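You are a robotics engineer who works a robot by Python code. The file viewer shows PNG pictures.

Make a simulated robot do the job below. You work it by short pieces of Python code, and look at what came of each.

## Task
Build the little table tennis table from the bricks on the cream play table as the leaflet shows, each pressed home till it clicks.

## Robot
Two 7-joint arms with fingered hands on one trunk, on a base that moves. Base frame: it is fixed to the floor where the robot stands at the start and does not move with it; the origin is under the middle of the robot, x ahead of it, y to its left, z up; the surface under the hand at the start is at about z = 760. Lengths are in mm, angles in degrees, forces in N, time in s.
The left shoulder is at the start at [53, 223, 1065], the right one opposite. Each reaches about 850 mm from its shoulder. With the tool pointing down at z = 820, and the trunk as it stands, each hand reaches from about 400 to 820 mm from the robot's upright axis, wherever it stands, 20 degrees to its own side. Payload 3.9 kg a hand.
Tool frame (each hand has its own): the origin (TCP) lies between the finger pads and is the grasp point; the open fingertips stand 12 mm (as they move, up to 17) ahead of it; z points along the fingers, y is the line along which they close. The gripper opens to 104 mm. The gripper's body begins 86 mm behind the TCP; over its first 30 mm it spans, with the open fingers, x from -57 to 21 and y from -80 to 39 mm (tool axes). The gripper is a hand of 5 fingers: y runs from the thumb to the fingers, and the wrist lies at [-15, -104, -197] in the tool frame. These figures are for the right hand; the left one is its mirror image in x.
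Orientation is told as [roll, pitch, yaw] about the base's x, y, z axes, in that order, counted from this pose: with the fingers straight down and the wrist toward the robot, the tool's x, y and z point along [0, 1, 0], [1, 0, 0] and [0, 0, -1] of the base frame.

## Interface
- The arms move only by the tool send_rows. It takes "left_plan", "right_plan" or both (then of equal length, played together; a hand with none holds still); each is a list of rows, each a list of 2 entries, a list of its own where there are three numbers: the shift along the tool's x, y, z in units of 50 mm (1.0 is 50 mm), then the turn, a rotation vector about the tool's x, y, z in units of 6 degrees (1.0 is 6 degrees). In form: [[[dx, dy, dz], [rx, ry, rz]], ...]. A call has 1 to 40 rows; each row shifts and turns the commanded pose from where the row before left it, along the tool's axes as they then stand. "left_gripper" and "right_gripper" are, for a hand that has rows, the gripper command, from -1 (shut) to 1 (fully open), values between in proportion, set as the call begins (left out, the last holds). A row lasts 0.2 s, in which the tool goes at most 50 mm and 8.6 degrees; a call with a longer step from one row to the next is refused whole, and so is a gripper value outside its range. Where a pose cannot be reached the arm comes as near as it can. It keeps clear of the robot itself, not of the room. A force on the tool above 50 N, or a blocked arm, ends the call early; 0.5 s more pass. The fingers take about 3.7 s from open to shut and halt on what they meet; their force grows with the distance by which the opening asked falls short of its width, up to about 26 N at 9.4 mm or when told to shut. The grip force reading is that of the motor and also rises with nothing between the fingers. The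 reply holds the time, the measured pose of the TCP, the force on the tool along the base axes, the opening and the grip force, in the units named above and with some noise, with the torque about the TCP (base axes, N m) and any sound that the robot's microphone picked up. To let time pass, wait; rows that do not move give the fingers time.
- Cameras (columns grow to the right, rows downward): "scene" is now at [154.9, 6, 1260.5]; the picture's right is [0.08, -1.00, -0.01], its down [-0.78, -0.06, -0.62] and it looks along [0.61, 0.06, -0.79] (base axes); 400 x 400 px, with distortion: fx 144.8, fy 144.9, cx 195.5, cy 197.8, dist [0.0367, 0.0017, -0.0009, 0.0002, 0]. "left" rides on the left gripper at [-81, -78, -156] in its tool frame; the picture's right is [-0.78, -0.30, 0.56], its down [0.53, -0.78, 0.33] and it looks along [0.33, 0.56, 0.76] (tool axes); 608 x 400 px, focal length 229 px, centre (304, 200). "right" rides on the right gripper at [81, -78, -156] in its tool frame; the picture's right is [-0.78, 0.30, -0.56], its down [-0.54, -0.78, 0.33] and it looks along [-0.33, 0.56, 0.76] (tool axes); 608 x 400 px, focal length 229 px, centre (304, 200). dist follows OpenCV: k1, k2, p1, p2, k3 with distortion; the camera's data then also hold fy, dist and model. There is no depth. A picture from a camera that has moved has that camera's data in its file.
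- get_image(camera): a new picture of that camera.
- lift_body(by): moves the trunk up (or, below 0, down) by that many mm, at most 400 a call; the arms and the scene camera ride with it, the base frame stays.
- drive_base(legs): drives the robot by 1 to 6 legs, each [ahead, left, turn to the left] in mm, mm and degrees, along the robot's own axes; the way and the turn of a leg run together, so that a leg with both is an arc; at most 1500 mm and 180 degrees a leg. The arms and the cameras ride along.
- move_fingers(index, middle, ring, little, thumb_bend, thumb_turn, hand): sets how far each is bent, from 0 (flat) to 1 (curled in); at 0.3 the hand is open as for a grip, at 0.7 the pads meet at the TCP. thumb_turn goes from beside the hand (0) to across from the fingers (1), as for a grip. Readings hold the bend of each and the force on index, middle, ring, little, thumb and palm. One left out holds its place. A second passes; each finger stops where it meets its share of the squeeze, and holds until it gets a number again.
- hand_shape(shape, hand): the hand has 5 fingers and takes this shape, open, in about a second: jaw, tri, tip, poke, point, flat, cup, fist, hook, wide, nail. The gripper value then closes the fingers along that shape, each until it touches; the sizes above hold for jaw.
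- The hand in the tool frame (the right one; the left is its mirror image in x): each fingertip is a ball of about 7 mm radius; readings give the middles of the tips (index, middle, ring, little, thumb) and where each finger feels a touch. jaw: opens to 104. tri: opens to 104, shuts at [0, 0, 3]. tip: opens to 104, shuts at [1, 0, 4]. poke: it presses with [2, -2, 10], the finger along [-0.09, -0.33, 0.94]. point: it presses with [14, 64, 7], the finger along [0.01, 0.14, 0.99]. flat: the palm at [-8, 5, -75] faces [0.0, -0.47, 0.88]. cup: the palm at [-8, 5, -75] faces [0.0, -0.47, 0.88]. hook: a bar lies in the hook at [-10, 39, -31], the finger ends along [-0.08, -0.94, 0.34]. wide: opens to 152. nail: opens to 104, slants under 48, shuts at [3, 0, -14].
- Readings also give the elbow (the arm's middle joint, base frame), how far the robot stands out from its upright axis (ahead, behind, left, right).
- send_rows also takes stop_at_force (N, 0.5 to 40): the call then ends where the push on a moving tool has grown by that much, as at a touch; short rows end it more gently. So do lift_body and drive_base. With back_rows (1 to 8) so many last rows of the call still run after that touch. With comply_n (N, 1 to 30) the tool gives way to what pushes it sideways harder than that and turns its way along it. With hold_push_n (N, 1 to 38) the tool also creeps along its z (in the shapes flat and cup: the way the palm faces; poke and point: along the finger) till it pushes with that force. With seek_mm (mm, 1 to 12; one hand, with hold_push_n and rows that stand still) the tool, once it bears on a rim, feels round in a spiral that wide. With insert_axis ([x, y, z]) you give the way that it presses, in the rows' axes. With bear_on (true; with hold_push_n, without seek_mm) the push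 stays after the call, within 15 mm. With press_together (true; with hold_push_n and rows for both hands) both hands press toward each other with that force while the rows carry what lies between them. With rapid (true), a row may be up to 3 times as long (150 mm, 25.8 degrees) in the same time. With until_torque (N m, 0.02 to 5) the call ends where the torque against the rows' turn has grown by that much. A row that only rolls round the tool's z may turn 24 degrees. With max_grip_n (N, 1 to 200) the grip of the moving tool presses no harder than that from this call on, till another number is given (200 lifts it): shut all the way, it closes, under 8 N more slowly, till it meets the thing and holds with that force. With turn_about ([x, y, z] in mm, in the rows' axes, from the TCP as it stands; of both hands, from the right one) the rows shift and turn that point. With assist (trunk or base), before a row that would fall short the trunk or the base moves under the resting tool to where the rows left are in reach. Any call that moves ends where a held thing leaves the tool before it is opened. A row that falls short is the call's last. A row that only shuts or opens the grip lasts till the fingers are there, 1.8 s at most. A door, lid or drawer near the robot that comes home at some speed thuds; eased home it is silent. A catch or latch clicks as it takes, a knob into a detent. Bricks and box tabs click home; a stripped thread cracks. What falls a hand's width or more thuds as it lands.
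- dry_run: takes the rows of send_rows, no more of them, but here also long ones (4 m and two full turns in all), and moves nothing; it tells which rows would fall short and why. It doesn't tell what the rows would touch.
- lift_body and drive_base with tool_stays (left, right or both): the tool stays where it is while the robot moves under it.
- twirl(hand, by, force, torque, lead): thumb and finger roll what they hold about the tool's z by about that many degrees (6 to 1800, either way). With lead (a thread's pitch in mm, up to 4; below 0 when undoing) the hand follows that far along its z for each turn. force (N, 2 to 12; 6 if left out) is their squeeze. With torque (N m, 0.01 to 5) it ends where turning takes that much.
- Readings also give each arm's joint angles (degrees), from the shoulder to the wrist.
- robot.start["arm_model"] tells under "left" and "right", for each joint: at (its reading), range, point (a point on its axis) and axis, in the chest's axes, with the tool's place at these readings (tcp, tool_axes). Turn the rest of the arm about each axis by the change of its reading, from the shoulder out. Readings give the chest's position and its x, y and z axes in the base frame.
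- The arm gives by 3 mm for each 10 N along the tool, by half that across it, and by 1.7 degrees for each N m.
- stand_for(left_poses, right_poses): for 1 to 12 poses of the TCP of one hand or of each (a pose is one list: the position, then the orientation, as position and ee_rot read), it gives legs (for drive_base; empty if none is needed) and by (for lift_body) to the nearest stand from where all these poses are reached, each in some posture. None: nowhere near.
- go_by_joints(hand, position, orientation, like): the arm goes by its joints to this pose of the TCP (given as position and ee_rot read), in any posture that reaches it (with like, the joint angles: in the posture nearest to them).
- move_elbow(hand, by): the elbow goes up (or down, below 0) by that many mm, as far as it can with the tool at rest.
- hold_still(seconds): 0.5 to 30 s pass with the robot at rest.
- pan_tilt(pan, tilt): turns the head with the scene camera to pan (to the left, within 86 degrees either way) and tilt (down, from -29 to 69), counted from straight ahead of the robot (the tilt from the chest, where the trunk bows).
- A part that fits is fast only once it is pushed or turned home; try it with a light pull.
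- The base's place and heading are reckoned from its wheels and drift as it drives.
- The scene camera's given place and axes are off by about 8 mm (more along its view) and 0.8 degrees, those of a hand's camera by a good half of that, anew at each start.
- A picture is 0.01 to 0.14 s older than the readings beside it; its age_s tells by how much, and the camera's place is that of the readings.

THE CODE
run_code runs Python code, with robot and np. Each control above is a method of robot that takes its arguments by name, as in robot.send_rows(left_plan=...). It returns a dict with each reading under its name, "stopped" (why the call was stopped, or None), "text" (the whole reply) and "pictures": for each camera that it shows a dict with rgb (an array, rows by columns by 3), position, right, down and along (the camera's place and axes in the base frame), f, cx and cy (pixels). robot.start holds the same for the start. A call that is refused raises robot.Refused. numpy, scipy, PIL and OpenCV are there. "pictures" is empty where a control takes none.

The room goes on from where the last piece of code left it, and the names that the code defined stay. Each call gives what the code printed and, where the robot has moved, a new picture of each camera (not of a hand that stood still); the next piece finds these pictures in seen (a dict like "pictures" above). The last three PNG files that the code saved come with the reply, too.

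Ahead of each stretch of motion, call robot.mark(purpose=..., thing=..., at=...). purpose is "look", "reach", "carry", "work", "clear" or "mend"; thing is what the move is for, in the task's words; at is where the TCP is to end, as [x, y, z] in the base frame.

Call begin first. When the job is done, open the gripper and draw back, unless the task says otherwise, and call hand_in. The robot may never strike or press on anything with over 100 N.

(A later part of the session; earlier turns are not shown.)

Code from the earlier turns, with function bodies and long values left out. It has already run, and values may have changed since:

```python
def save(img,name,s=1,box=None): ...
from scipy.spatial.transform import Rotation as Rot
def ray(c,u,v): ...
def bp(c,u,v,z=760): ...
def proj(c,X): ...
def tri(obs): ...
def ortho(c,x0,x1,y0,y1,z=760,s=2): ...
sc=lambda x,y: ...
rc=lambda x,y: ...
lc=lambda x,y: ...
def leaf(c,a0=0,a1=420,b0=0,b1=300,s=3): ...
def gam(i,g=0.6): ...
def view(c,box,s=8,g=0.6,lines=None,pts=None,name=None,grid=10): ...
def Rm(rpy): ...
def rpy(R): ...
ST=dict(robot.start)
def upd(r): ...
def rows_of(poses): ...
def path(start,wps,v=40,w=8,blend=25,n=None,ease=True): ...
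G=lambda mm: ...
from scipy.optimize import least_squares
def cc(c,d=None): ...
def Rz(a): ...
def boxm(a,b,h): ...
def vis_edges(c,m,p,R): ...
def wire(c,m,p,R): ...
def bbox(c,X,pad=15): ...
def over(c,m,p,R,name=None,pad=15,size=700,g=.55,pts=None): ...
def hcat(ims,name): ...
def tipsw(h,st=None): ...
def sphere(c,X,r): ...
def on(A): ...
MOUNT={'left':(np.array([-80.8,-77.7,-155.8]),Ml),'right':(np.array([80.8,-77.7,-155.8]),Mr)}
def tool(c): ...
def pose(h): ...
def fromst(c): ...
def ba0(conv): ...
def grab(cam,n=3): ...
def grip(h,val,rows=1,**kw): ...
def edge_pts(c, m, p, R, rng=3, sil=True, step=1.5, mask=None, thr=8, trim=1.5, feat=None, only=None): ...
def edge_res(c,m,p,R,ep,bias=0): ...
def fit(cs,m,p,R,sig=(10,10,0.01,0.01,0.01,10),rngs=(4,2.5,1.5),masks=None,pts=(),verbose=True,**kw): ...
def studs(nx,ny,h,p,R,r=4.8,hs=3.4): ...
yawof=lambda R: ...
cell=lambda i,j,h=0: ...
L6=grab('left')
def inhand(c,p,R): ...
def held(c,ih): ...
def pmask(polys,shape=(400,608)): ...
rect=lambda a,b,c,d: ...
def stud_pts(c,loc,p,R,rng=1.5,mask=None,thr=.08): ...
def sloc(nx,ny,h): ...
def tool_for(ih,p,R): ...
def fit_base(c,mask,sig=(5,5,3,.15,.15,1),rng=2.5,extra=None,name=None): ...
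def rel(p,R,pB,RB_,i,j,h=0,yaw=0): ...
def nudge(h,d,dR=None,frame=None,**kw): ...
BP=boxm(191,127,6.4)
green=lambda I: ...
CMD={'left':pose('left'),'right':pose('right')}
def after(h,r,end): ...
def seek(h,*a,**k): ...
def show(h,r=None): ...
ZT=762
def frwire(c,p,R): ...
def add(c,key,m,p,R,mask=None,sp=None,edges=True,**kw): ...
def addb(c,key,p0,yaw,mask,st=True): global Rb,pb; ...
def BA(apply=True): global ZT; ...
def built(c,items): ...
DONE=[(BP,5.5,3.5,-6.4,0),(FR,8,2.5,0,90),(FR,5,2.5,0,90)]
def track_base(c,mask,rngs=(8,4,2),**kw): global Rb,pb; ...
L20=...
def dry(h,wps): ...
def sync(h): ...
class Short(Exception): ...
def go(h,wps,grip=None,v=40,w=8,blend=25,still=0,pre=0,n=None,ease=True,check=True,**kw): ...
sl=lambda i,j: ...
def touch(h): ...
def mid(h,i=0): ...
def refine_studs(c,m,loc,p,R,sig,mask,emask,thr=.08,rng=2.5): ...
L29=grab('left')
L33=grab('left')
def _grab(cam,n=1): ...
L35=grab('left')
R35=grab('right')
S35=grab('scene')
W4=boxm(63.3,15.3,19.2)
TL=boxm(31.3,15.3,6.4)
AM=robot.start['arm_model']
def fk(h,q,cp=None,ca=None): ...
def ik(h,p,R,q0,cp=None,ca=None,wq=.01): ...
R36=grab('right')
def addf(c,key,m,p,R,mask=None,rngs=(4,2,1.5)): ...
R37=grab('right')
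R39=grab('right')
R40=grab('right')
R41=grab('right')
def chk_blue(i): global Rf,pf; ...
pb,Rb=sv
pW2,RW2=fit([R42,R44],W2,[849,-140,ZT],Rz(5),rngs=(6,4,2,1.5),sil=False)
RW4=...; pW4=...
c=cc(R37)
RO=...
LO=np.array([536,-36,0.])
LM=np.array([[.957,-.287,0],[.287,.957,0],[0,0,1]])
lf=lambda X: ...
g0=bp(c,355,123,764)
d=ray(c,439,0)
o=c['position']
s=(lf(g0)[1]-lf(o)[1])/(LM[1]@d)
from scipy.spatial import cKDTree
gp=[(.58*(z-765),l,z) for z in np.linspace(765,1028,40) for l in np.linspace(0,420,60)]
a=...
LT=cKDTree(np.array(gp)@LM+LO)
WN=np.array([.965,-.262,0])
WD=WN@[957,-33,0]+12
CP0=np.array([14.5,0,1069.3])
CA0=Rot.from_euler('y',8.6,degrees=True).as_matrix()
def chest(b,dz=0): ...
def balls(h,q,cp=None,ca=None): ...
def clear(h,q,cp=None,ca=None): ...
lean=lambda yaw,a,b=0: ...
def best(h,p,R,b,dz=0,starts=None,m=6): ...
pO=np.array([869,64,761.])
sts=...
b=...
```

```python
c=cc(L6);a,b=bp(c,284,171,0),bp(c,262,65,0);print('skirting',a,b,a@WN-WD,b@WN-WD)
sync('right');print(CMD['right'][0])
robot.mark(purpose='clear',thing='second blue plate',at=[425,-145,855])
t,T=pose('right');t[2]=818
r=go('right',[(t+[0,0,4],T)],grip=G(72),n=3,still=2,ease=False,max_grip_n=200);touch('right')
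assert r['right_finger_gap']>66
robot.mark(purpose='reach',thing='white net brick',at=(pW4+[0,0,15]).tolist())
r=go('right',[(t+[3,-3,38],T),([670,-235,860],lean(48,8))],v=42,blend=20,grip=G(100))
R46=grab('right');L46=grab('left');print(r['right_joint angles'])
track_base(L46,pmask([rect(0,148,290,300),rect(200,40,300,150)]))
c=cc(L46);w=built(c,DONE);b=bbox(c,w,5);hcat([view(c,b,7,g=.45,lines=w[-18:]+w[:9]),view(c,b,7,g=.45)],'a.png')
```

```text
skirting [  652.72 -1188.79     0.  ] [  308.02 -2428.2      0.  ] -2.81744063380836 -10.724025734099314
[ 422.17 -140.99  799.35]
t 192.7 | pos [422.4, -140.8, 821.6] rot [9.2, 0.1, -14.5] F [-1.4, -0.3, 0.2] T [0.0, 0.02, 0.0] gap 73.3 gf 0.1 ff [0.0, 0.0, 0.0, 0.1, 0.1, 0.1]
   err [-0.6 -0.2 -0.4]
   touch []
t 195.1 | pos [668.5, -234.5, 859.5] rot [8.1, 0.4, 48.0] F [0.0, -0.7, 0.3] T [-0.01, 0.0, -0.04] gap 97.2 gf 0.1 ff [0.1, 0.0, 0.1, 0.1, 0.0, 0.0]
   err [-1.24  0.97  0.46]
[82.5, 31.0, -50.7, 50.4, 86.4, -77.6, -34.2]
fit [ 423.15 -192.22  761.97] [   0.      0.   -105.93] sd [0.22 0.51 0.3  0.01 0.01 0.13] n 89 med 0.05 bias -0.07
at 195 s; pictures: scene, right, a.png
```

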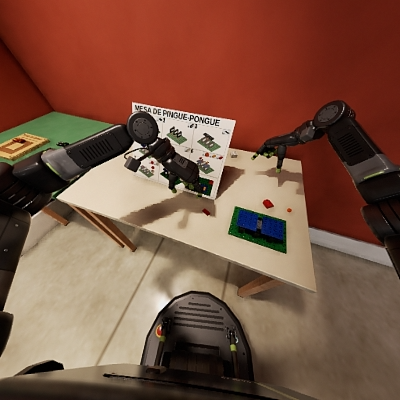

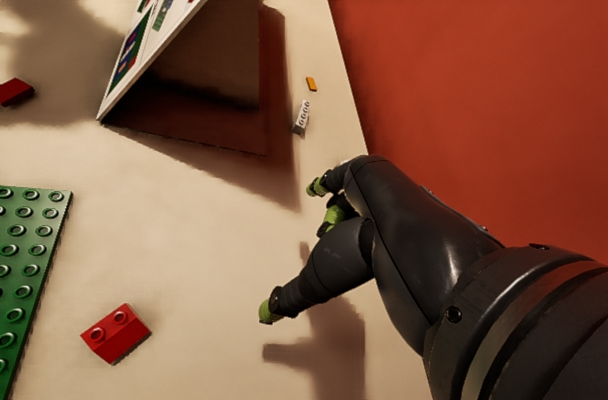

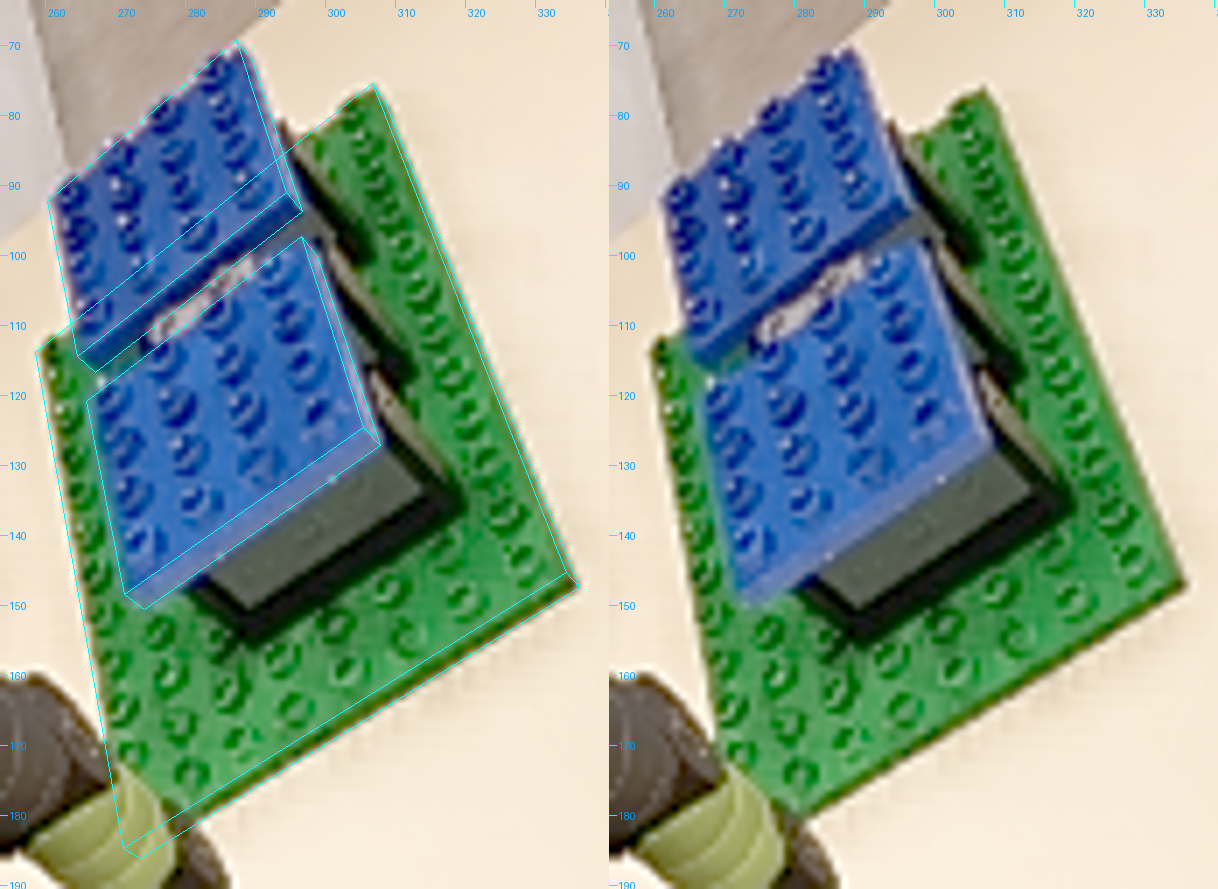

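```python
a=15.65
SL=(np.array([[-a,-a,0],[a,-a,0],[a,a,0],[-a,a,0],[-a,-a,3.4],[a,-a,3.4],[a,a,19.2],[-a,a,19.2],[-a,0,19.2],[a,0,19.2]]),[[3,2,1,0],[0,1,5,4],[4,5,9,8],[8,9,6,7],[2,3,7,6],[1,2,6,9,5],[3,0,4,8,7]])
red=lambda I:(I[...,0]-I[...,1])/(I.sum(-1)+20)*400
pS,RS=fit([R46,R36,R41,L33],SL,[532,-247,ZT],Rz(20),rngs=(6,4,2,1.5))
hcat([over(k,SL,pS,RS,size=350,pad=8) for k in (R46,R36,R41,L33)],'a.png')
print('ball',tri([(cc(L33),373.5,113),(cc(R35),261.5,228),(cc(L35),241,127)]))
r=upd(robot.hand_shape(shape='tip',hand='right'))
r=upd(robot.drive_base(legs=[[100,-10,22]],tool_stays='right'));show('right');show('left');print(r['robot x, y, heading'],r['right_joint angles'],r['chest position'])
CMD['left']=pose('left');CMD['right']=pose('right')
R47=grab('right');S47=grab('scene')
fit(R46,SL,pS,RS);fit(R47,SL,pS,RS,rngs=(8,4,2,1.5));fit(R46,W4,pW4,RW4,sil=False);fit(R47,W4,pW4,RW4,sil=False)
```

```text
fit [ 530.53 -253.18  761.97] [ 0.   -0.   23.01] sd [0.04 0.04 0.01 0.01 0.01 0.22] n 302 med 0.35 bias -0.20
ball (array([ 510.99, -330.47,  762.47]), [array([ 0.3, -0.7]), array([-0.3, -0.2]), array([0.1, 0. ])])
t 199.6 | pos [667.7, -240.7, 860.1] rot [7.8, 0.5, 47.2] F [0.1, -0.7, 0.9] T [0.01, 0.01, -0.01] gap 100.1 gf 0.0 ff [0.0, 0.0, 0.0, 0.1, 0.0, 0.0]
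t 199.6 | pos [506.5, 243.8, 881.4] rot [-0.6, 0.6, -78.4] F [0.0, 1.5, 0.1] T [0.04, -0.02, 0.01] gap 68.2 gf 0.1 ff [0.1, 0.0, 0.0, 0.0, 0.0, 0.1]
[107.2, 7.4, 21.5] [46.3, 93.7, -41.9, 102.0, 111.8, -52.8, -21.0] [113.9, 13.4, 1069.9]
fit [ 530.7  -253.19  761.97] [ 0. -0. 23.] sd [0.07 0.06 0.01 0.01 0.01 0.31] n 109 med 0.15 bias -0.19
fit [ 528.83 -257.8   761.97] [ 0.   -0.   22.68] sd [0.07 0.06 0.01 0.01 0.01 0.32] n 109 med 0.14 bias -0.16
fit [803.41 -28.09 761.97] [-0.   -0.   49.65] sd [0.36 0.38 0.01 0.01 0.01 0.54] n 67 med 0.50 bias -0.03
fit [800.68 -31.74 761.97] [ 0.   -0.   63.56] sd [0.31 0.46 0.01 0.01 0.01 0.77] n 58 med 0.48 bias -0.03
at 200 s; pictures: scene, right, left, a.png
```

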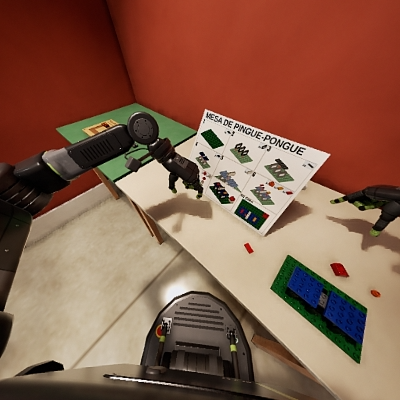

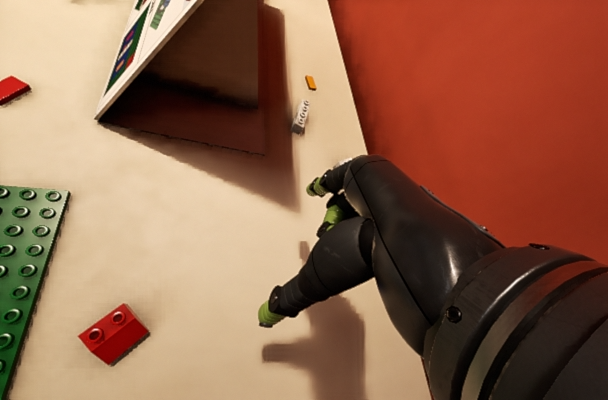

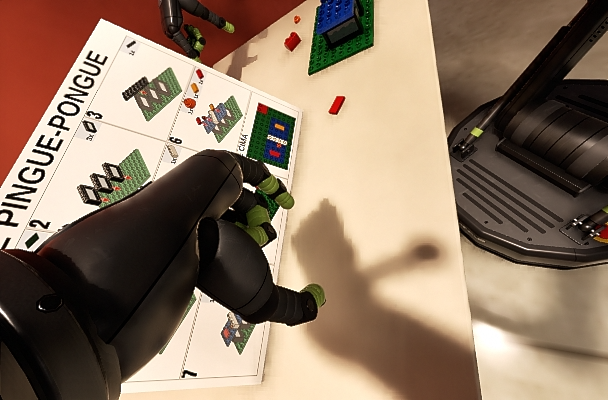

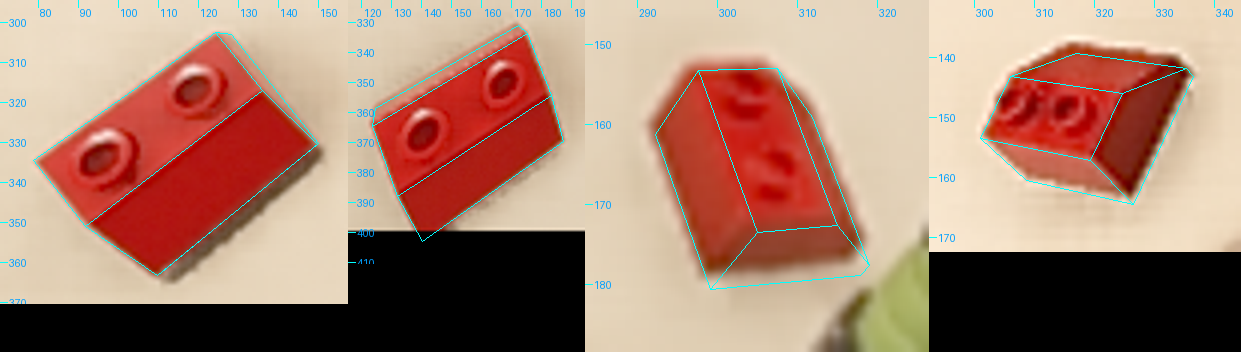

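```python
DR=np.array([-2,-4.3,0])
def clear(h,q,cp=None,ca=None):
    B=balls(h,q,cp,ca);X=B[:,:3]-DR;return LT.query(X)[0]-B[:,3],WD-X@WN-B[:,3]
names=['upper']*8+['fore']*12+['wrist']+['hand']*8+['cam']*5
def sim(h,wps,every=2,**kw):
    sync(h);q=np.array(ST[h+'_joint angles']);ps=path(CMD[h],wps,**kw)
    for i,(p,R) in enumerate(ps):
        q,e=ik(h,p,R,q,wq=.02);c1,c2=clear(h,q)
        if i%every==0 or i==len(ps)-1: print(p.round(0),q.round(0),'e%.0f leaf %.0f %s wall %.0f %s'%(e,c1.min(),names[c1.argmin()],c2.min(),names[c2.argmin()]),'elbow',fk(h,q)[2][3].round(0))
    print(robot.dry_run(**{h+'_plan':rows_of(ps)})['text'].split('\n')[0])
def now(h):
    c1,c2=clear(h,ST[h+'_joint angles']);print(ST[h+'_joint angles'],'leaf %.0f %s wall %.0f %s'%(c1.min(),names[c1.argmin()],c2.min(),names[c2.argmin()]))
pW4=np.array([800,-32,ZT])
wps=[([775,-130,835],lean(54,20)),(pW4+[0,0,48],lean(55.4,22)),(pW4+[0,0,14],lean(55.4,22))]
sim('right',wps,every=1,v=25)
```

```text
[ 667. -240.  861.] [ 46.  93. -42. 101. 112. -53. -21.] e0 leaf 147 hand wall 172 hand elbow [ 358. -481. 1078.]
[ 676. -230.  858.] [ 48.  89. -41.  99. 110. -56. -20.] e0 leaf 142 hand wall 164 hand elbow [ 371. -475. 1061.]
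[ 693. -213.  854.] [ 51.  82. -40.  94. 107. -61. -20.] e0 leaf 135 hand wall 149 hand elbow [ 394. -462. 1033.]
[ 710. -196.  850.] [ 55.  76. -41.  89. 104. -66. -20.] e0 leaf 125 cam wall 129 wrist elbow [ 417. -444. 1012.]
[ 727. -179.  846.] [ 58.  70. -42.  83. 103. -69. -21.] e0 leaf 107 cam wall 110 wrist elbow [ 438. -424.  996.]
[ 744. -161.  842.] [ 62.  65. -43.  77. 102. -72. -23.] e0 leaf 91 cam wall 90 wrist elbow [ 459. -401.  985.]
[ 761. -144.  838.] [ 65.  59. -44.  70. 101. -75. -25.] e0 leaf 79 cam wall 71 wrist elbow [ 478. -376.  978.]
[ 774. -125.  834.] [ 68.  54. -45.  64. 100. -76. -27.] e0 leaf 67 cam wall 56 wrist elbow [ 494. -352.  974.]
[ 782. -103.  828.] [ 70.  51. -46.  61.  99. -76. -27.] e0 leaf 51 cam wall 52 wrist elbow [ 504. -334.  971.]
[788. -80. 822.] [ 71.  47. -47.  58.  98. -75. -27.] e0 leaf 38 cam wall 51 wrist elbow [ 513. -315.  968.]
[794. -57. 816.] [ 72.  44. -47.  54.  97. -75. -27.] e0 leaf 31 cam wall 49 wrist elbow [ 521. -295.  967.]
[798. -39. 808.] [ 73.  40. -48.  51.  96. -74. -28.] e0 leaf 33 cam wall 47 wrist elbow [ 527. -278.  965.]
[800. -32. 787.] [ 72.  39. -48.  48.  96. -72. -30.] e0 leaf 44 cam wall 47 wrist elbow [ 527. -269.  958.]
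[800. -32. 776.] [ 71.  38. -48.  47.  96. -72. -31.] e0 leaf 49 cam wall 47 wrist elbow [ 526. -267.  954.]
every row is in reach
at 200 s; pictures: scene
```

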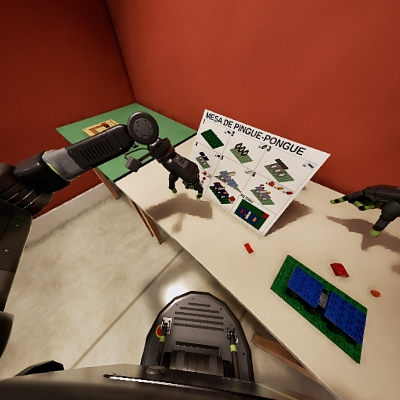

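```python
r=go('right',[([775,-130,832],lean(54,20)),(pW4+[0,0,42],lean(55.4,22))],v=30,grip=G(84),still=2);now('right');print(r['right_fingertips'])
R48=grab('right');c=cc(R48)
hcat([over(R48,W4,pW4,RW4,size=750,g=1.2),view(c,bbox(c,wire(c,W4,pW4,RW4),15),8,g=1.5)],'a.png')
```

```text
t 202.5 | pos [800.0, -33.6, 803.5] rot [21.8, 0.0, 55.2] F [0.5, 0.5, 0.1] T [-0.03, 0.02, 0.02] gap 59.9 gf 0.0 ff [0.1, 0.0, 0.0, 0.0, 0.1, 0.0]
   err [ 0.02 -2.21 -0.32]
[72.2, 39.3, -46.1, 51.1, 94.0, -74.2, -27.6] leaf 34 cam wall 48 wrist
[[0.3, 36.7, 4.0], [-9.1, -3.9, -47.5], [-24.9, -7.3, -56.1], [-35.8, -8.0, -62.0], [0.2, -38.0, 3.2]]
at 203 s; pictures: scene, right, a.png
```

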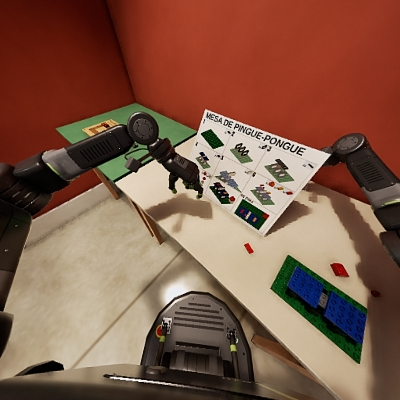

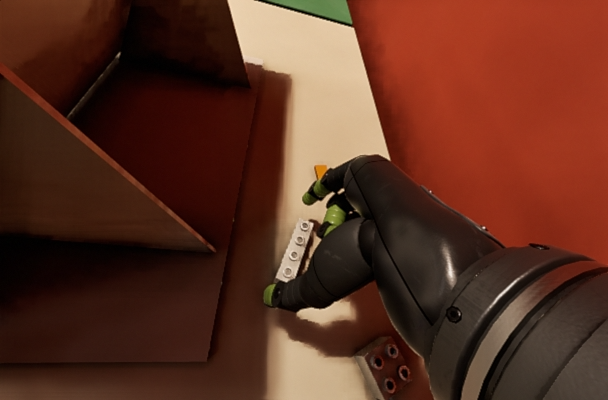

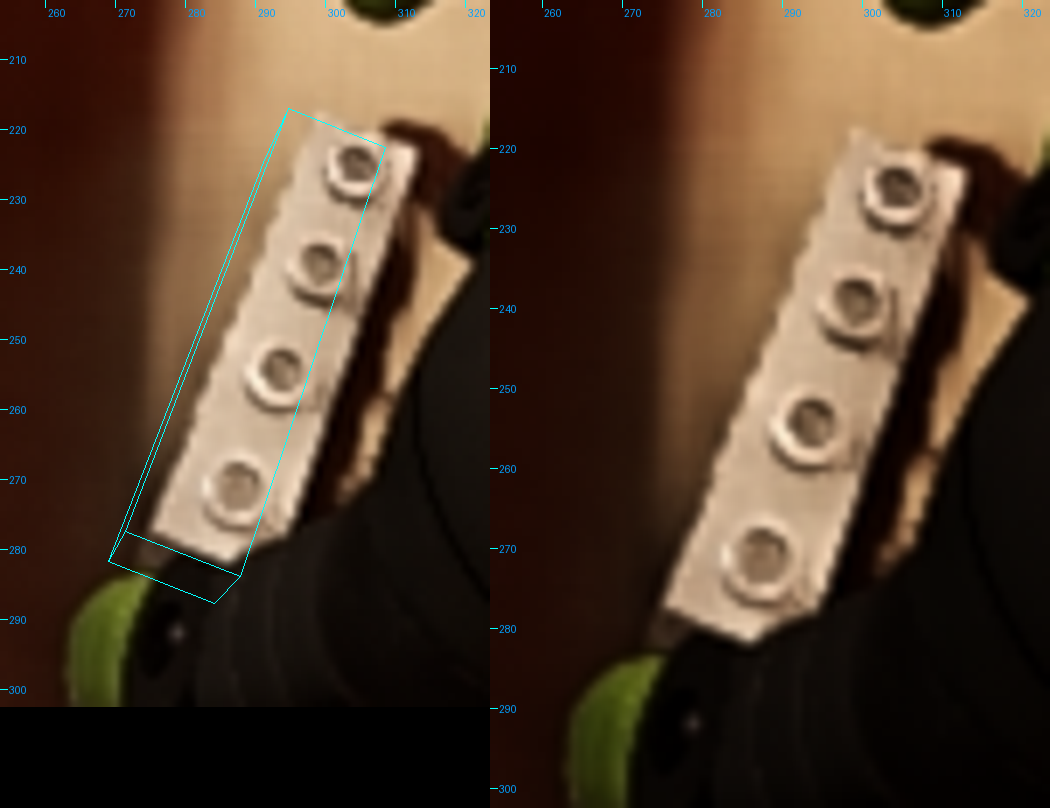

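```python
sl4=lambda i:np.array([(i-1.5)*16,0,22.6])
pts=[(0,sl4(3),(304.3,224.9)),(0,sl4(2),(299.1,239.4)),(0,sl4(1),(293.4,254.5)),(0,sl4(0),(287.2,271.2)),(0,7,(275,277.6)),(0,5,(313.2,222.5))]
pW4,RW4=fit(R48,W4,[803,-34,761],RW4,sig=(10,10,1,.01,.01,5),rngs=(1.5,),pts=pts,masks=pmask([rect(284,276,608,400)]),only={(4,5),(4,7)},sil=False)
R48b=grab('right');c=cc(R48b);t,T=pose('right')
view(c,(245,180,335,320),7,g=.8,lines=wire(c,W4,pW4,RW4)+[sphere(c,t+T@x,7) for x in ([0,49,3.5],[0,-50,2.5],[0,37,4],[0,-38,3])],name='a.png')
```

```text
fit [803.56 -33.41 762.99] [-0.   -0.   54.61] sd [0.25 0.22 0.77 0.01 0.01 0.24] n 41 med 0.13 bias 0.75
at 203 s; pictures: a.png
```

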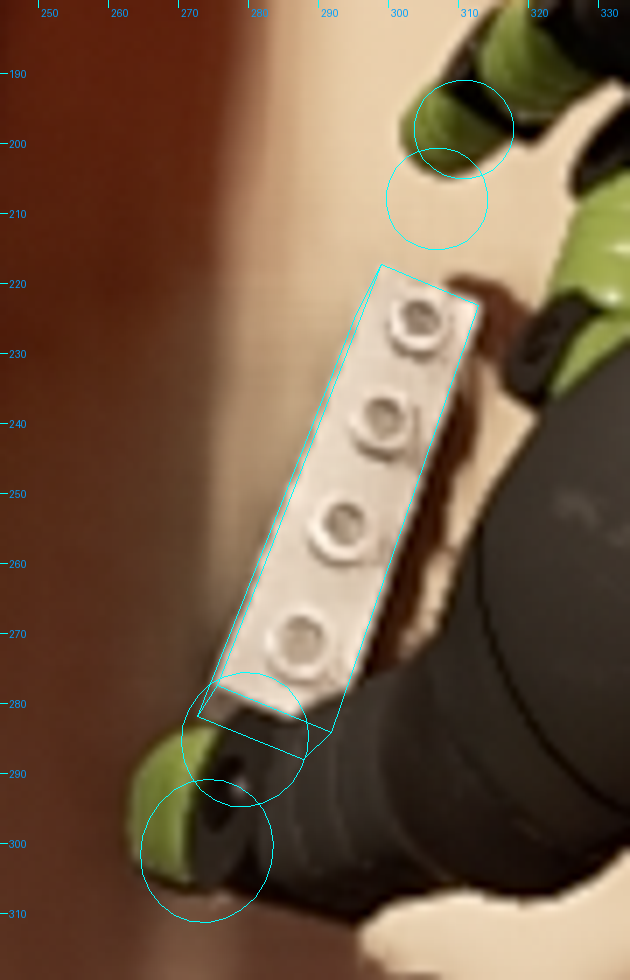

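```python
pW4=np.array([803.8,-32.9,761.7]);Tg=lean(54.7,22);g_=pW4+[0,0,10.5]-Tg@[1.2,-.5,3.5]
r=go('right',[(g_+[0,0,14],Tg),(g_,Tg)],v=7,blend=2,stop_at_force=5);touch('right');print(r['right_fingertips'])
assert not r['stopped']
r=grip('right',-1,max_grip_n=14);touch('right')
R49=grab('right');c=cc(R49)
view(c,(255,180,345,310),7,g=1,lines=wire(c,W4,pW4,RW4),name='a.png')
```

```text
t 204.6 | pos [806.5, -35.5, 775.0] rot [21.9, 0.0, 54.9] F [-0.8, 1.2, 0.1] T [-0.03, -0.01, -0.03] gap 85.8 gf 0.1 ff [0.1, 0.0, 0.0, 0.0, 0.0, 0.1]
   err [ 0.43 -1.61  0.  ]
   touch []
[[0.3, 48.6, 3.8], [-9.1, -3.9, -47.5], [-24.9, -7.3, -56.1], [-35.8, -8.0, -62.0], [-0.6, -49.4, 2.8]]
t 207.5 | pos [806.4, -35.5, 775.1] rot [22.0, 0.0, 54.8] F [-0.3, -0.1, -0.7] T [-0.01, -0.01, 0.0] gap 57.6 gf 14.2 ff [13.0, 0.1, 0.0, 0.0, 13.0, 0.0]
   tips [[0.7, 36.1, 4.0], [-8.0, -2.3, -57.6], [-0.5, -37.5, 3.6]]
   touch ['right_touch: [[-0.4, 31.9, 4.2], -, -, -, [0.5, -32.1, 3.3]]']
at 208 s; pictures: scene, right, a.png
```

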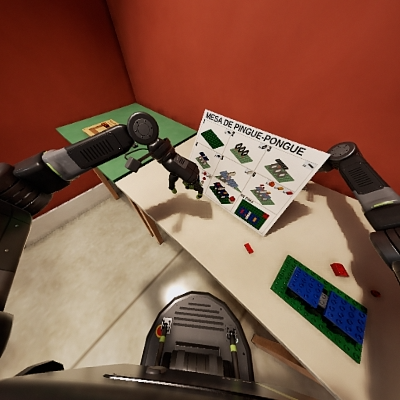

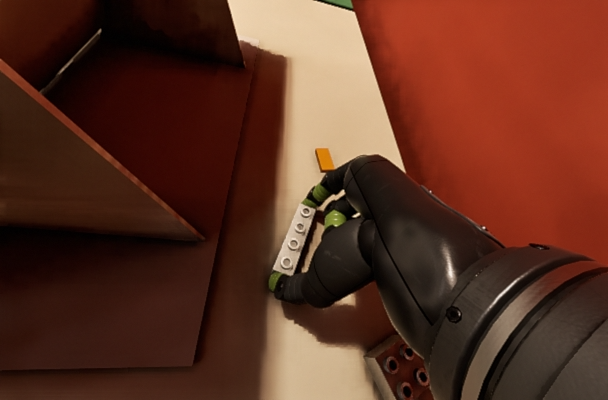

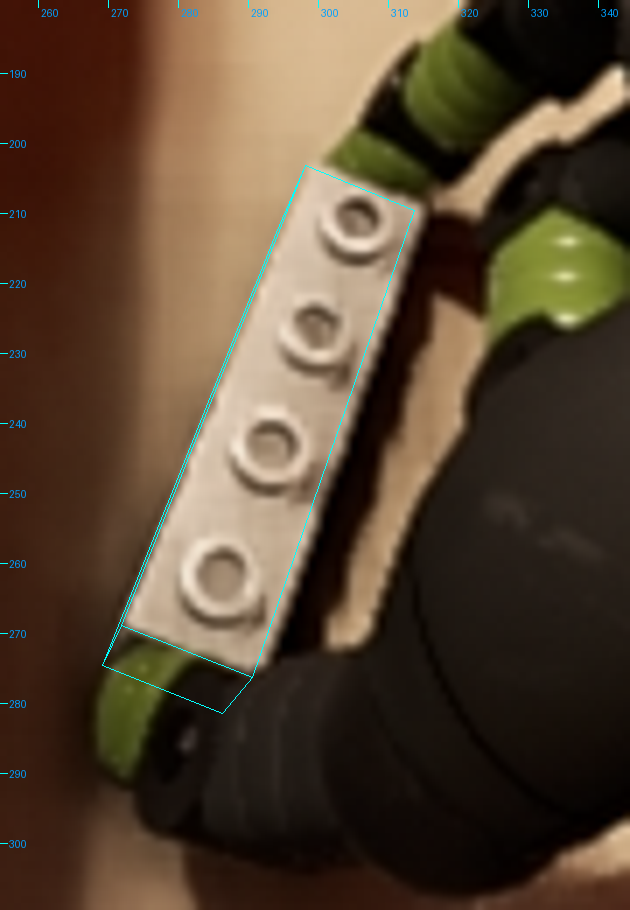

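```python
W4=boxm(63.5,15.5,19.2)
def fit_net(c,p,R,sig=(3,3,.7,3,3,3)):
    em=pmask([rect(298,0,330,208),rect(0,268,608,400)])
    p1,R1=fit(c,W4,p,R,sig=sig,rngs=(3,1.5),masks=em,only={(4,5),(6,7)},sil=False,verbose=False)
    sp=stud_pts(c,[sl4(i) for i in range(4)],p1,R1,rng=3,thr=.03);print(len(sp))
    return fit(c,W4,p,R,sig=sig,rngs=(1.5,1.2),masks=em,only={(4,5),(6,7)},sil=False,pts=[(0,X,uv) for X,uv,s in sp])
pf,Rf=fit_net(R49,pW4,RW4,sig=(3,3,.7,1,1,3));ih=inhand(R49,pf,Rf);print(ih[0])
org=lambda I:(I[...,0]-I[...,2])/(I.sum(-1)+20)*400
pO,RO=fit(R49,TL,[867,60,761.5],Rz(85),rngs=(5,3,1.5),masks=pmask([rect(325,166,400,200)]));over(R49,TL,pO,RO,name='a.png',g=1,size=500)
track_base(R47,None,rngs=(10,6,3,1.5))
Rn=Rb@Rz(-90);t1,T1=tool_for(ih,cell(5,2.5,44.8+20),Rn);print(t1,rpy(T1))
t,T=pose('right')
wps=[(t+[0,0,25],T),([775,-130,830],lean(54,20)),([600,-240,870],lean(105,15)),(t1+[12,-6,16],lean(160,21)),(t1,T1)]
sim('right',wps,v=35,w=7)
```

```text
4
fit [804.51 -32.63 762.46] [ 0.17 -0.43 53.96] sd [0.4  0.44 0.64 0.86 0.89 0.21] n 68 med 0.14 bias 0.77
[-1.77  1.26 12.92]
fit [868.98  55.7  761.5 ] [ 0.    0.   84.61] sd [0.14 0.27 0.01 0.01 0.01 1.01] n 33 med 0.04 bias -0.33
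fit [ 419.56 -200.32  761.97] [   0.     -0.   -105.63] sd [0.27 0.32 0.3  0.01 0.01 0.06] n 161 med 0.55 bias 0.01
[ 408.24 -185.55  845.83] [ 21.84   0.43 165.22]
[806. -34. 775.] [ 71.  37. -46.  46.  94. -72. -32.] e0 leaf 54 cam wall 42 wrist elbow [ 528. -261.  951.]
[798. -61. 808.] [ 71.  43. -45.  53.  95. -75. -28.] e0 leaf 39 cam wall 45 wrist elbow [ 521. -293.  960.]
[ 775. -122.  828.] [ 66.  53. -42.  63.  98. -77. -27.] e0 leaf 66 cam wall 55 wrist elbow [ 495. -348.  966.]
[ 733. -157.  840.] [ 63.  59. -40.  69. 105. -84. -37.] e0 leaf 109 cam wall 66 wrist elbow [ 477. -377.  973.]
[ 686. -186.  850.] [ 60.  65. -38.  75. 110. -91. -47.] e0 leaf 108 hand wall 82 wrist elbow [ 458. -402.  982.]
[ 639. -216.  861.] [ 57.  71. -37.  82. 116. -97. -57.] e0 leaf 107 hand wall 103 wrist elbow [ 436. -426.  995.]
[ 592. -236.  869.] [  53.   76.  -36.   90.  120. -101.  -65.] e0 leaf 114 hand wall 131 wrist elbow [ 416. -445. 1012.]
[ 547. -226.  868.] [  52.   77.  -37.   99.  121. -105.  -69.] e0 leaf 106 hand wall 165 wrist elbow [ 414. -447. 1012.]
[ 503. -214.  866.] [  52.   76.  -38.  109.  122. -109.  -70.] e0 leaf 91 wrist wall 208 wrist elbow [ 416. -445. 1008.]
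[ 458. -202.  864.] [  52.   73.  -40.  119.  122. -112.  -70.] e0 leaf 70 wrist wall 259 wrist elbow [ 424. -437.  997.]
[ 415. -189.  855.] [  56.   69.  -48.  128.  121. -113.  -69.] e0 leaf 72 wrist wall 317 wrist elbow [ 439. -421.  987.]
[ 408. -186.  846.] [  57.   68.  -51.  130.  120. -113.  -69.] e0 leaf 72 wrist wall 330 wrist elbow [ 444. -415.  981.]
every row is in reach
at 208 s; pictures: scene, a.png
```

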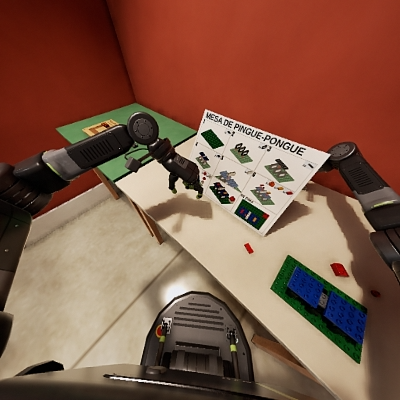

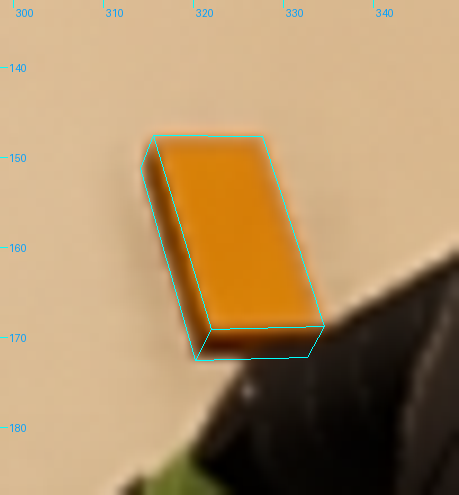

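```python
pb=np.array([421.5,-197,ZT]);t1,T1=tool_for(ih,cell(5,2.5,44.8+20),Rn)
robot.mark(purpose='carry',thing='white net brick',at=(t1-[0,0,20]).tolist())
wps=[(t+[0,0,25],T),([775,-130,830],lean(54,20)),([600,-240,870],lean(105,15)),(t1+[12,-6,14],lean(160,21)),(t1,T1)]
r=go('right',wps,v=35,w=7,still=2);now('right');touch('right')
R50=grab('right');c=cc(R50);L50=grab('left');S50=grab('scene')
hr2=pmask([[(608,140),(345,140),(296,196),(262,275),(268,310),(340,320),(470,400),(608,400)]])
track_base(R50,hr2)
pf,Rf=fit_net(R50,*held(R50,ih));print(inhand(R50,pf,Rf)[0]);rel(pf,Rf,pb,Rb,5,2.5,44.8,yaw=-90)
view(c,(180,140,380,340),5,g=.7,lines=wire(c,W4,pf,Rf)+built(c,[DONE[0]]+DONE[-2:]),name='a.png')
```

```text
t 213.0 | pos [410.1, -184.7, 844.3] rot [21.8, 0.6, 165.4] F [-0.4, -0.4, -0.6] T [0.01, -0.01, 0.0] gap 57.6 gf 14.2 ff [12.6, 0.0, 0.0, 0.0, 12.7, 0.0]
   err [ 0.02 -2.2  -0.75]
[60.3, 68.0, -54.7, 129.2, 119.7, -111.9, -69.4] leaf 71 wrist wall 331 wrist
   touch ['right_touch: [[0.8, 32.0, 4.5], -, -, -, [-1.4, -32.1, 3.4]]']
fit [ 422.43 -199.94  761.74] [  -0.      0.   -107.63] sd [0.12 0.15 0.29 0.01 0.01 0.09] n 85 med 0.27 bias -0.69
3
fit [ 408.39 -187.23  831.74] [  1.48   0.26 165.47] sd [0.67 0.82 0.68 2.25 1.56 0.42] n 59 med 0.49 bias -0.08
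[-1.99  1.15 12.72]
rel (u,v,h) [ 0.14 -1.23 18.8 ] ang [ 0.26 -1.48  3.09]
at 213 s; pictures: scene, right, a.png
```

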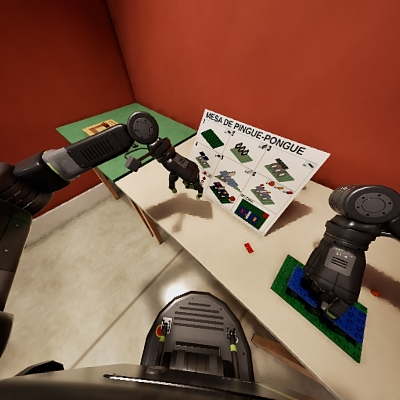

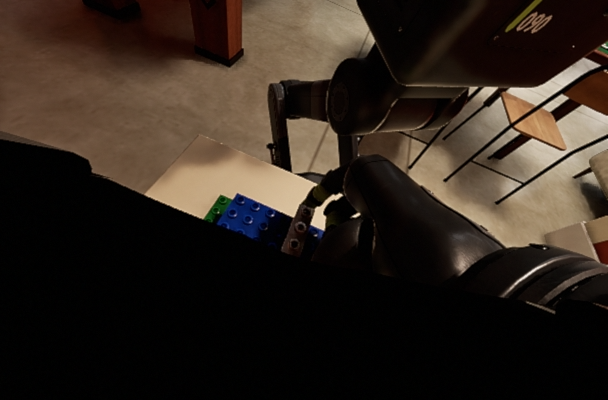

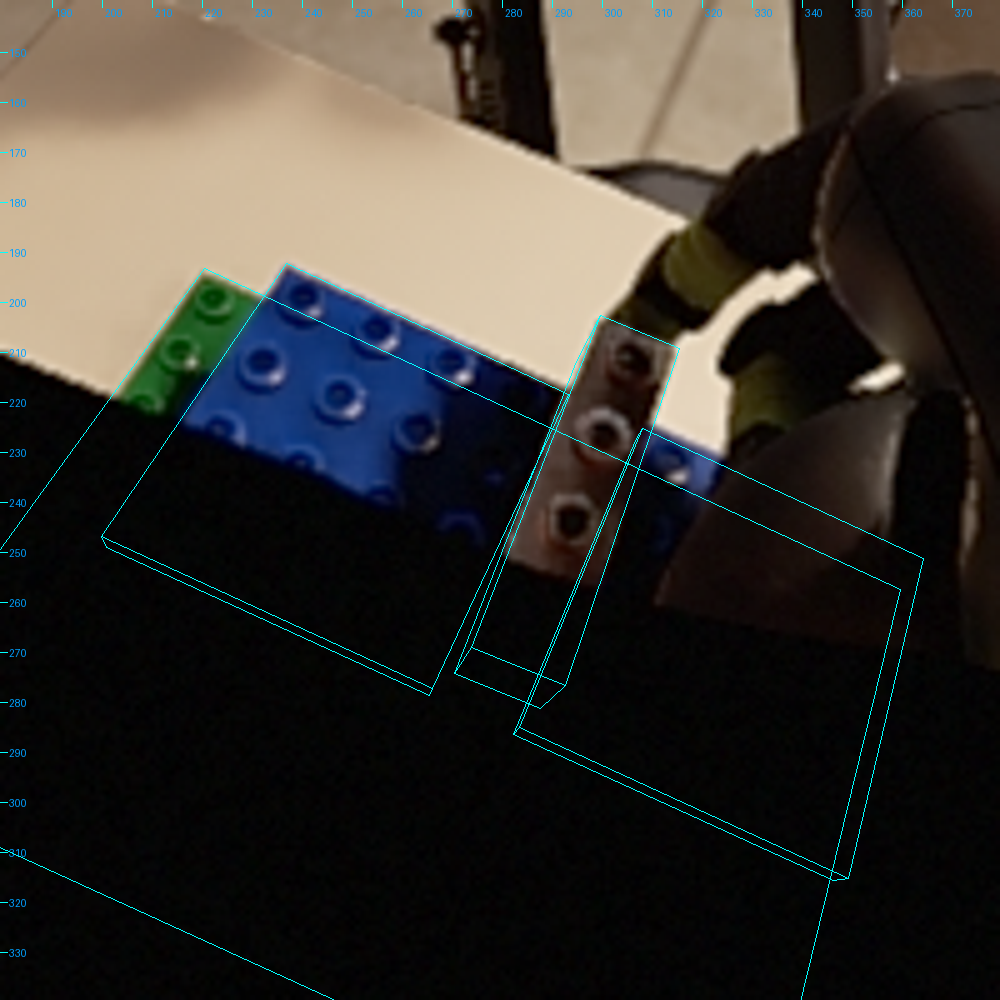

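```python
def shiftm(m,d): return (m[0]+np.array(d),m[1])
def join(*ms):
    V=[];F=[];n=0
    for v,f in ms: V.append(v);F+=[[i+n for i in x] for x in f];n+=len(v)
    return np.concatenate(V),F
TOP=shiftm(boxm(143.4,63.4,6.4),[-8,-16,6.4+44.8]);BT=join(BP,TOP)
ok=1-pmask([[(199,214),(218,188),(230,194),(236,187),(287,212),(286,220),(238,201),(220,222),(215,218),(227,202),(221,200),(208,217)],rect(313,222,322,233)])
pb,Rb=fit(R50,BT,pb,Rz(-106.5),sig=(5,5,.5,.01,.01,2),rngs=(3,2,1.5),masks=ok)
loc=[np.array([(i-5.5)*16,(j-3.5)*16,6.4+44.8+9.8]) for i,j in [(9,1),(8,1),(7,1),(9,2),(8,2),(7,2),(4,1)]]+[np.array([88,-56,9.8]),np.array([88,-40,9.8])]
sp=stud_pts(R50,loc,pb,Rb,rng=2,thr=.03);print(len(sp))
fit(R50,BT,pb,Rb,sig=(5,5,.5,.01,.01,2),rngs=(),pts=[(0,X,uv) for X,uv,s in sp])
p_,R_=fit(L50,BP,pb,Rb,sig=(5,5,.5,.01,.01,2),rngs=(5,3,1.5))
ih0=ih
pf,Rf=fit(R50,W4,*held(R50,ih),sig=(2,2,.3,1,1,2),rngs=(2,1.5),sil=False,only={(4,5),(6,7),(5,6)},masks=1-pmask([[(296,203),(300,203),(294,218),(289,217)],rect(308,210,317,224),[(285,232),(291,232),(284,250),(279,249)],[(301,236),(308,236),(302,253),(296,252)]]))
print(inhand(R50,pf,Rf)[0]);rel(pf,Rf,pb,Rb,5,2.5,44.8,yaw=-90);rel(*held(R50,ih),pb,Rb,5,2.5,44.8,yaw=-90)
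c=cc(R50);a=view(c,(195,180,335,270),7,g=.6,lines=wire(c,W4,pf,Rf)+wire(c,BT,pb,Rb)+studs(4,1,19.2,pf,Rf))
hcat([a,over(L50,BT,p_,R_,size=600,pad=5)],'a.png');view(R50,(250,0,608,260),3,g=.45,name='b.png')
```

```text
fit [ 421.9  -198.37  761.58] [   0.      0.   -106.38] sd [0.51 0.31 0.49 0.01 0.01 0.16] n 96 med 0.16 bias -0.16
9
fit [ 420.88 -198.29  761.74] [   0.      0.   -106.32] sd [0.3  0.24 0.45 0.01 0.01 0.25] n 18 med 0.22 bias 0.00
fit [ 420.78 -193.51  761.38] [  -0.      0.   -106.72] sd [0.18 0.89 0.48 0.01 0.01 0.17] n 121 med 0.08 bias -0.32
fit [ 408.28 -187.23  831.66] [ -0.07   0.4  163.9 ] sd [1.92 0.65 0.3  0.99 1.   0.34] n 47 med 0.33 bias 0.22
[-1.99  1.26 12.8 ]
rel (u,v,h) [ 1.15 -0.21 18.88] ang [0.4  0.07 0.28]
rel (u,v,h) [ 1.4  -0.2  18.85] ang [0.17 0.04 0.94]
at 213 s; pictures: a.png, b.png
```

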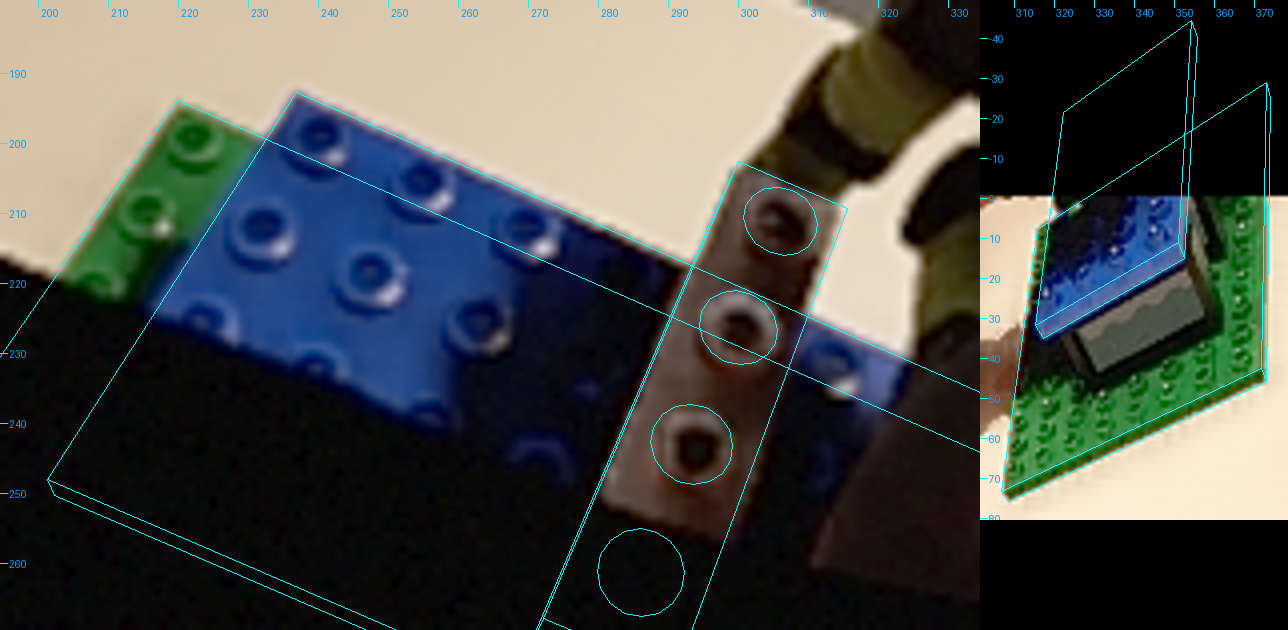

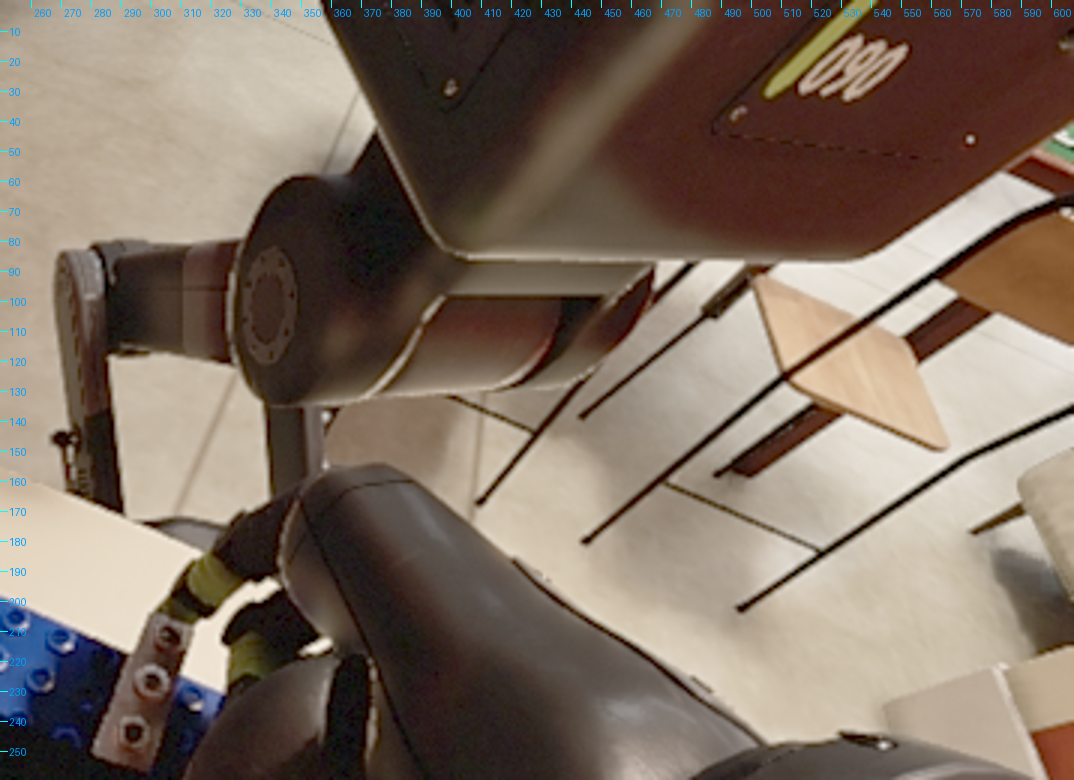

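```python
pb=np.array([421.4,-198.3,761.7]);Rb=Rz(-106.36);Rn=Rb@Rz(-90)
ih=inhand(R50,pf,Rf@Rz(.25))
r=go('right',[tool_for(ih,cell(5,2.5,44.8+12),Rn),tool_for(ih,cell(5,2.5,44.8-3),Rn)],v=3.5,w=4,blend=1,stop_at_force=3);touch('right')
rel(*held(pose('right'),ih),pb,Rb,5,2.5,44.8,yaw=-90)
R51=grab('right');L51=grab('left');q=cell(5,2.5,44.8)
c=cc(R51);a=view(c,(195,180,335,270),7,g=.6,lines=wire(c,W4,q,Rn)+wire(c,BT,pb,Rb)+studs(4,1,19.2,q,Rn),name='a.png')
```

```text
t 214.8 | pos [411.9, -184.1, 830.2] rot [21.7, 0.5, 164.8] F [0.9, -0.3, 0.4] T [0.0, 0.01, -0.01] gap 57.4 gf 13.6 ff [13.1, 0.0, 0.1, 0.0, 13.0, 0.0]
   >> stopped in row 7 (right hand): the force on the tool changed by as much as was asked; the commanded pose now lies on the row's line, as far along as the tool got
   err [ 1.99 -0.06 -0.95]
   touch ['right_touch: [[0.0, 32.0, 3.7], -, -, -, [0.4, -32.6, 3.2]]']
rel (u,v,h) [-0.04  1.79  4.66] ang [ 0.3   0.17 -0.09]
at 215 s; pictures: scene, right, a.png
```

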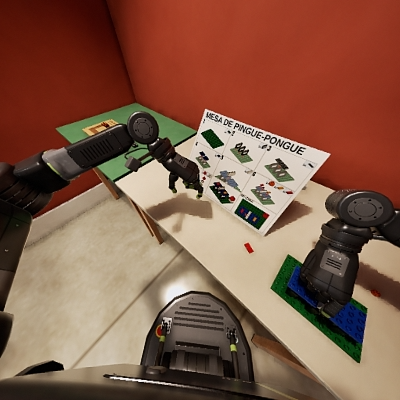

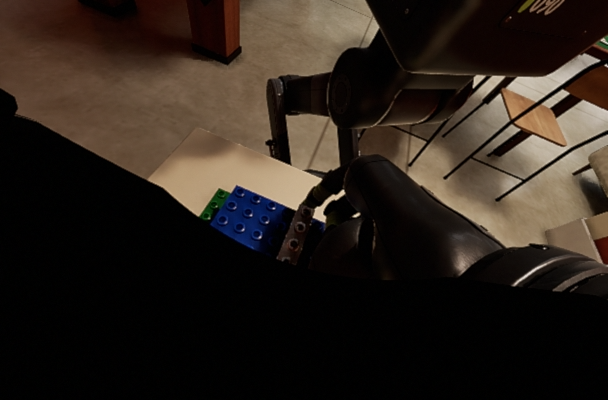

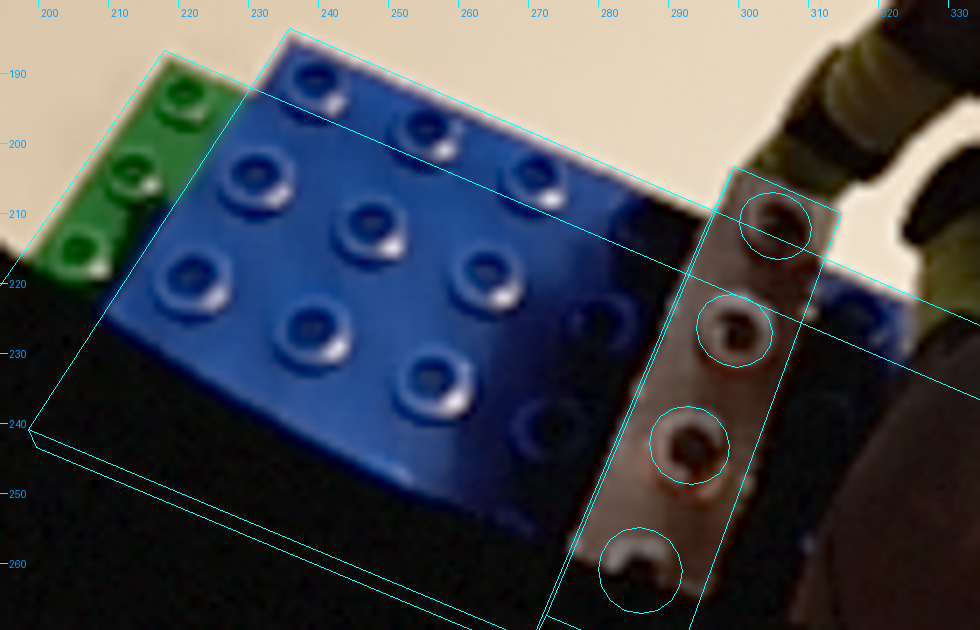

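```python
robot.mark(purpose='work',thing='white net brick',at=[411,-184,826])
r=seek('right',15,0,rows=5,max_grip_n=20);touch('right')
rel(*held(pose('right'),ih),pb,Rb,5,2.5,44.8,yaw=-90)
R52=grab('right');q=cell(5,2.5,44.8)
c=cc(R52);a=view(c,(195,180,335,270),7,g=.6,lines=wire(c,W4,q,Rn)+wire(c,BT,pb,Rb)+studs(4,1,19.2,q,Rn),name='a.png')
```

```text
t 216.1 | pos [410.8, -182.6, 827.9] rot [21.8, 0.5, 164.8] F [-0.5, 0.0, 14.9] T [-0.05, -0.01, -0.04] gap 56.7 gf 20.3 ff [18.9, 0.0, 0.0, 0.0, 19.6, 0.0]
   tips [[0.4, 34.5, 4.1], [-8.0, -2.3, -57.6], [1.5, -37.1, 3.7]]
   touch ['right_touch: [[1.6, 31.9, 3.6], -, -, -, [2.3, -31.3, 3.3]]']
rel (u,v,h) [-1.15  0.32  2.36] ang [ 0.3   0.07 -0.09]
at 216 s; pictures: scene, a.png
```

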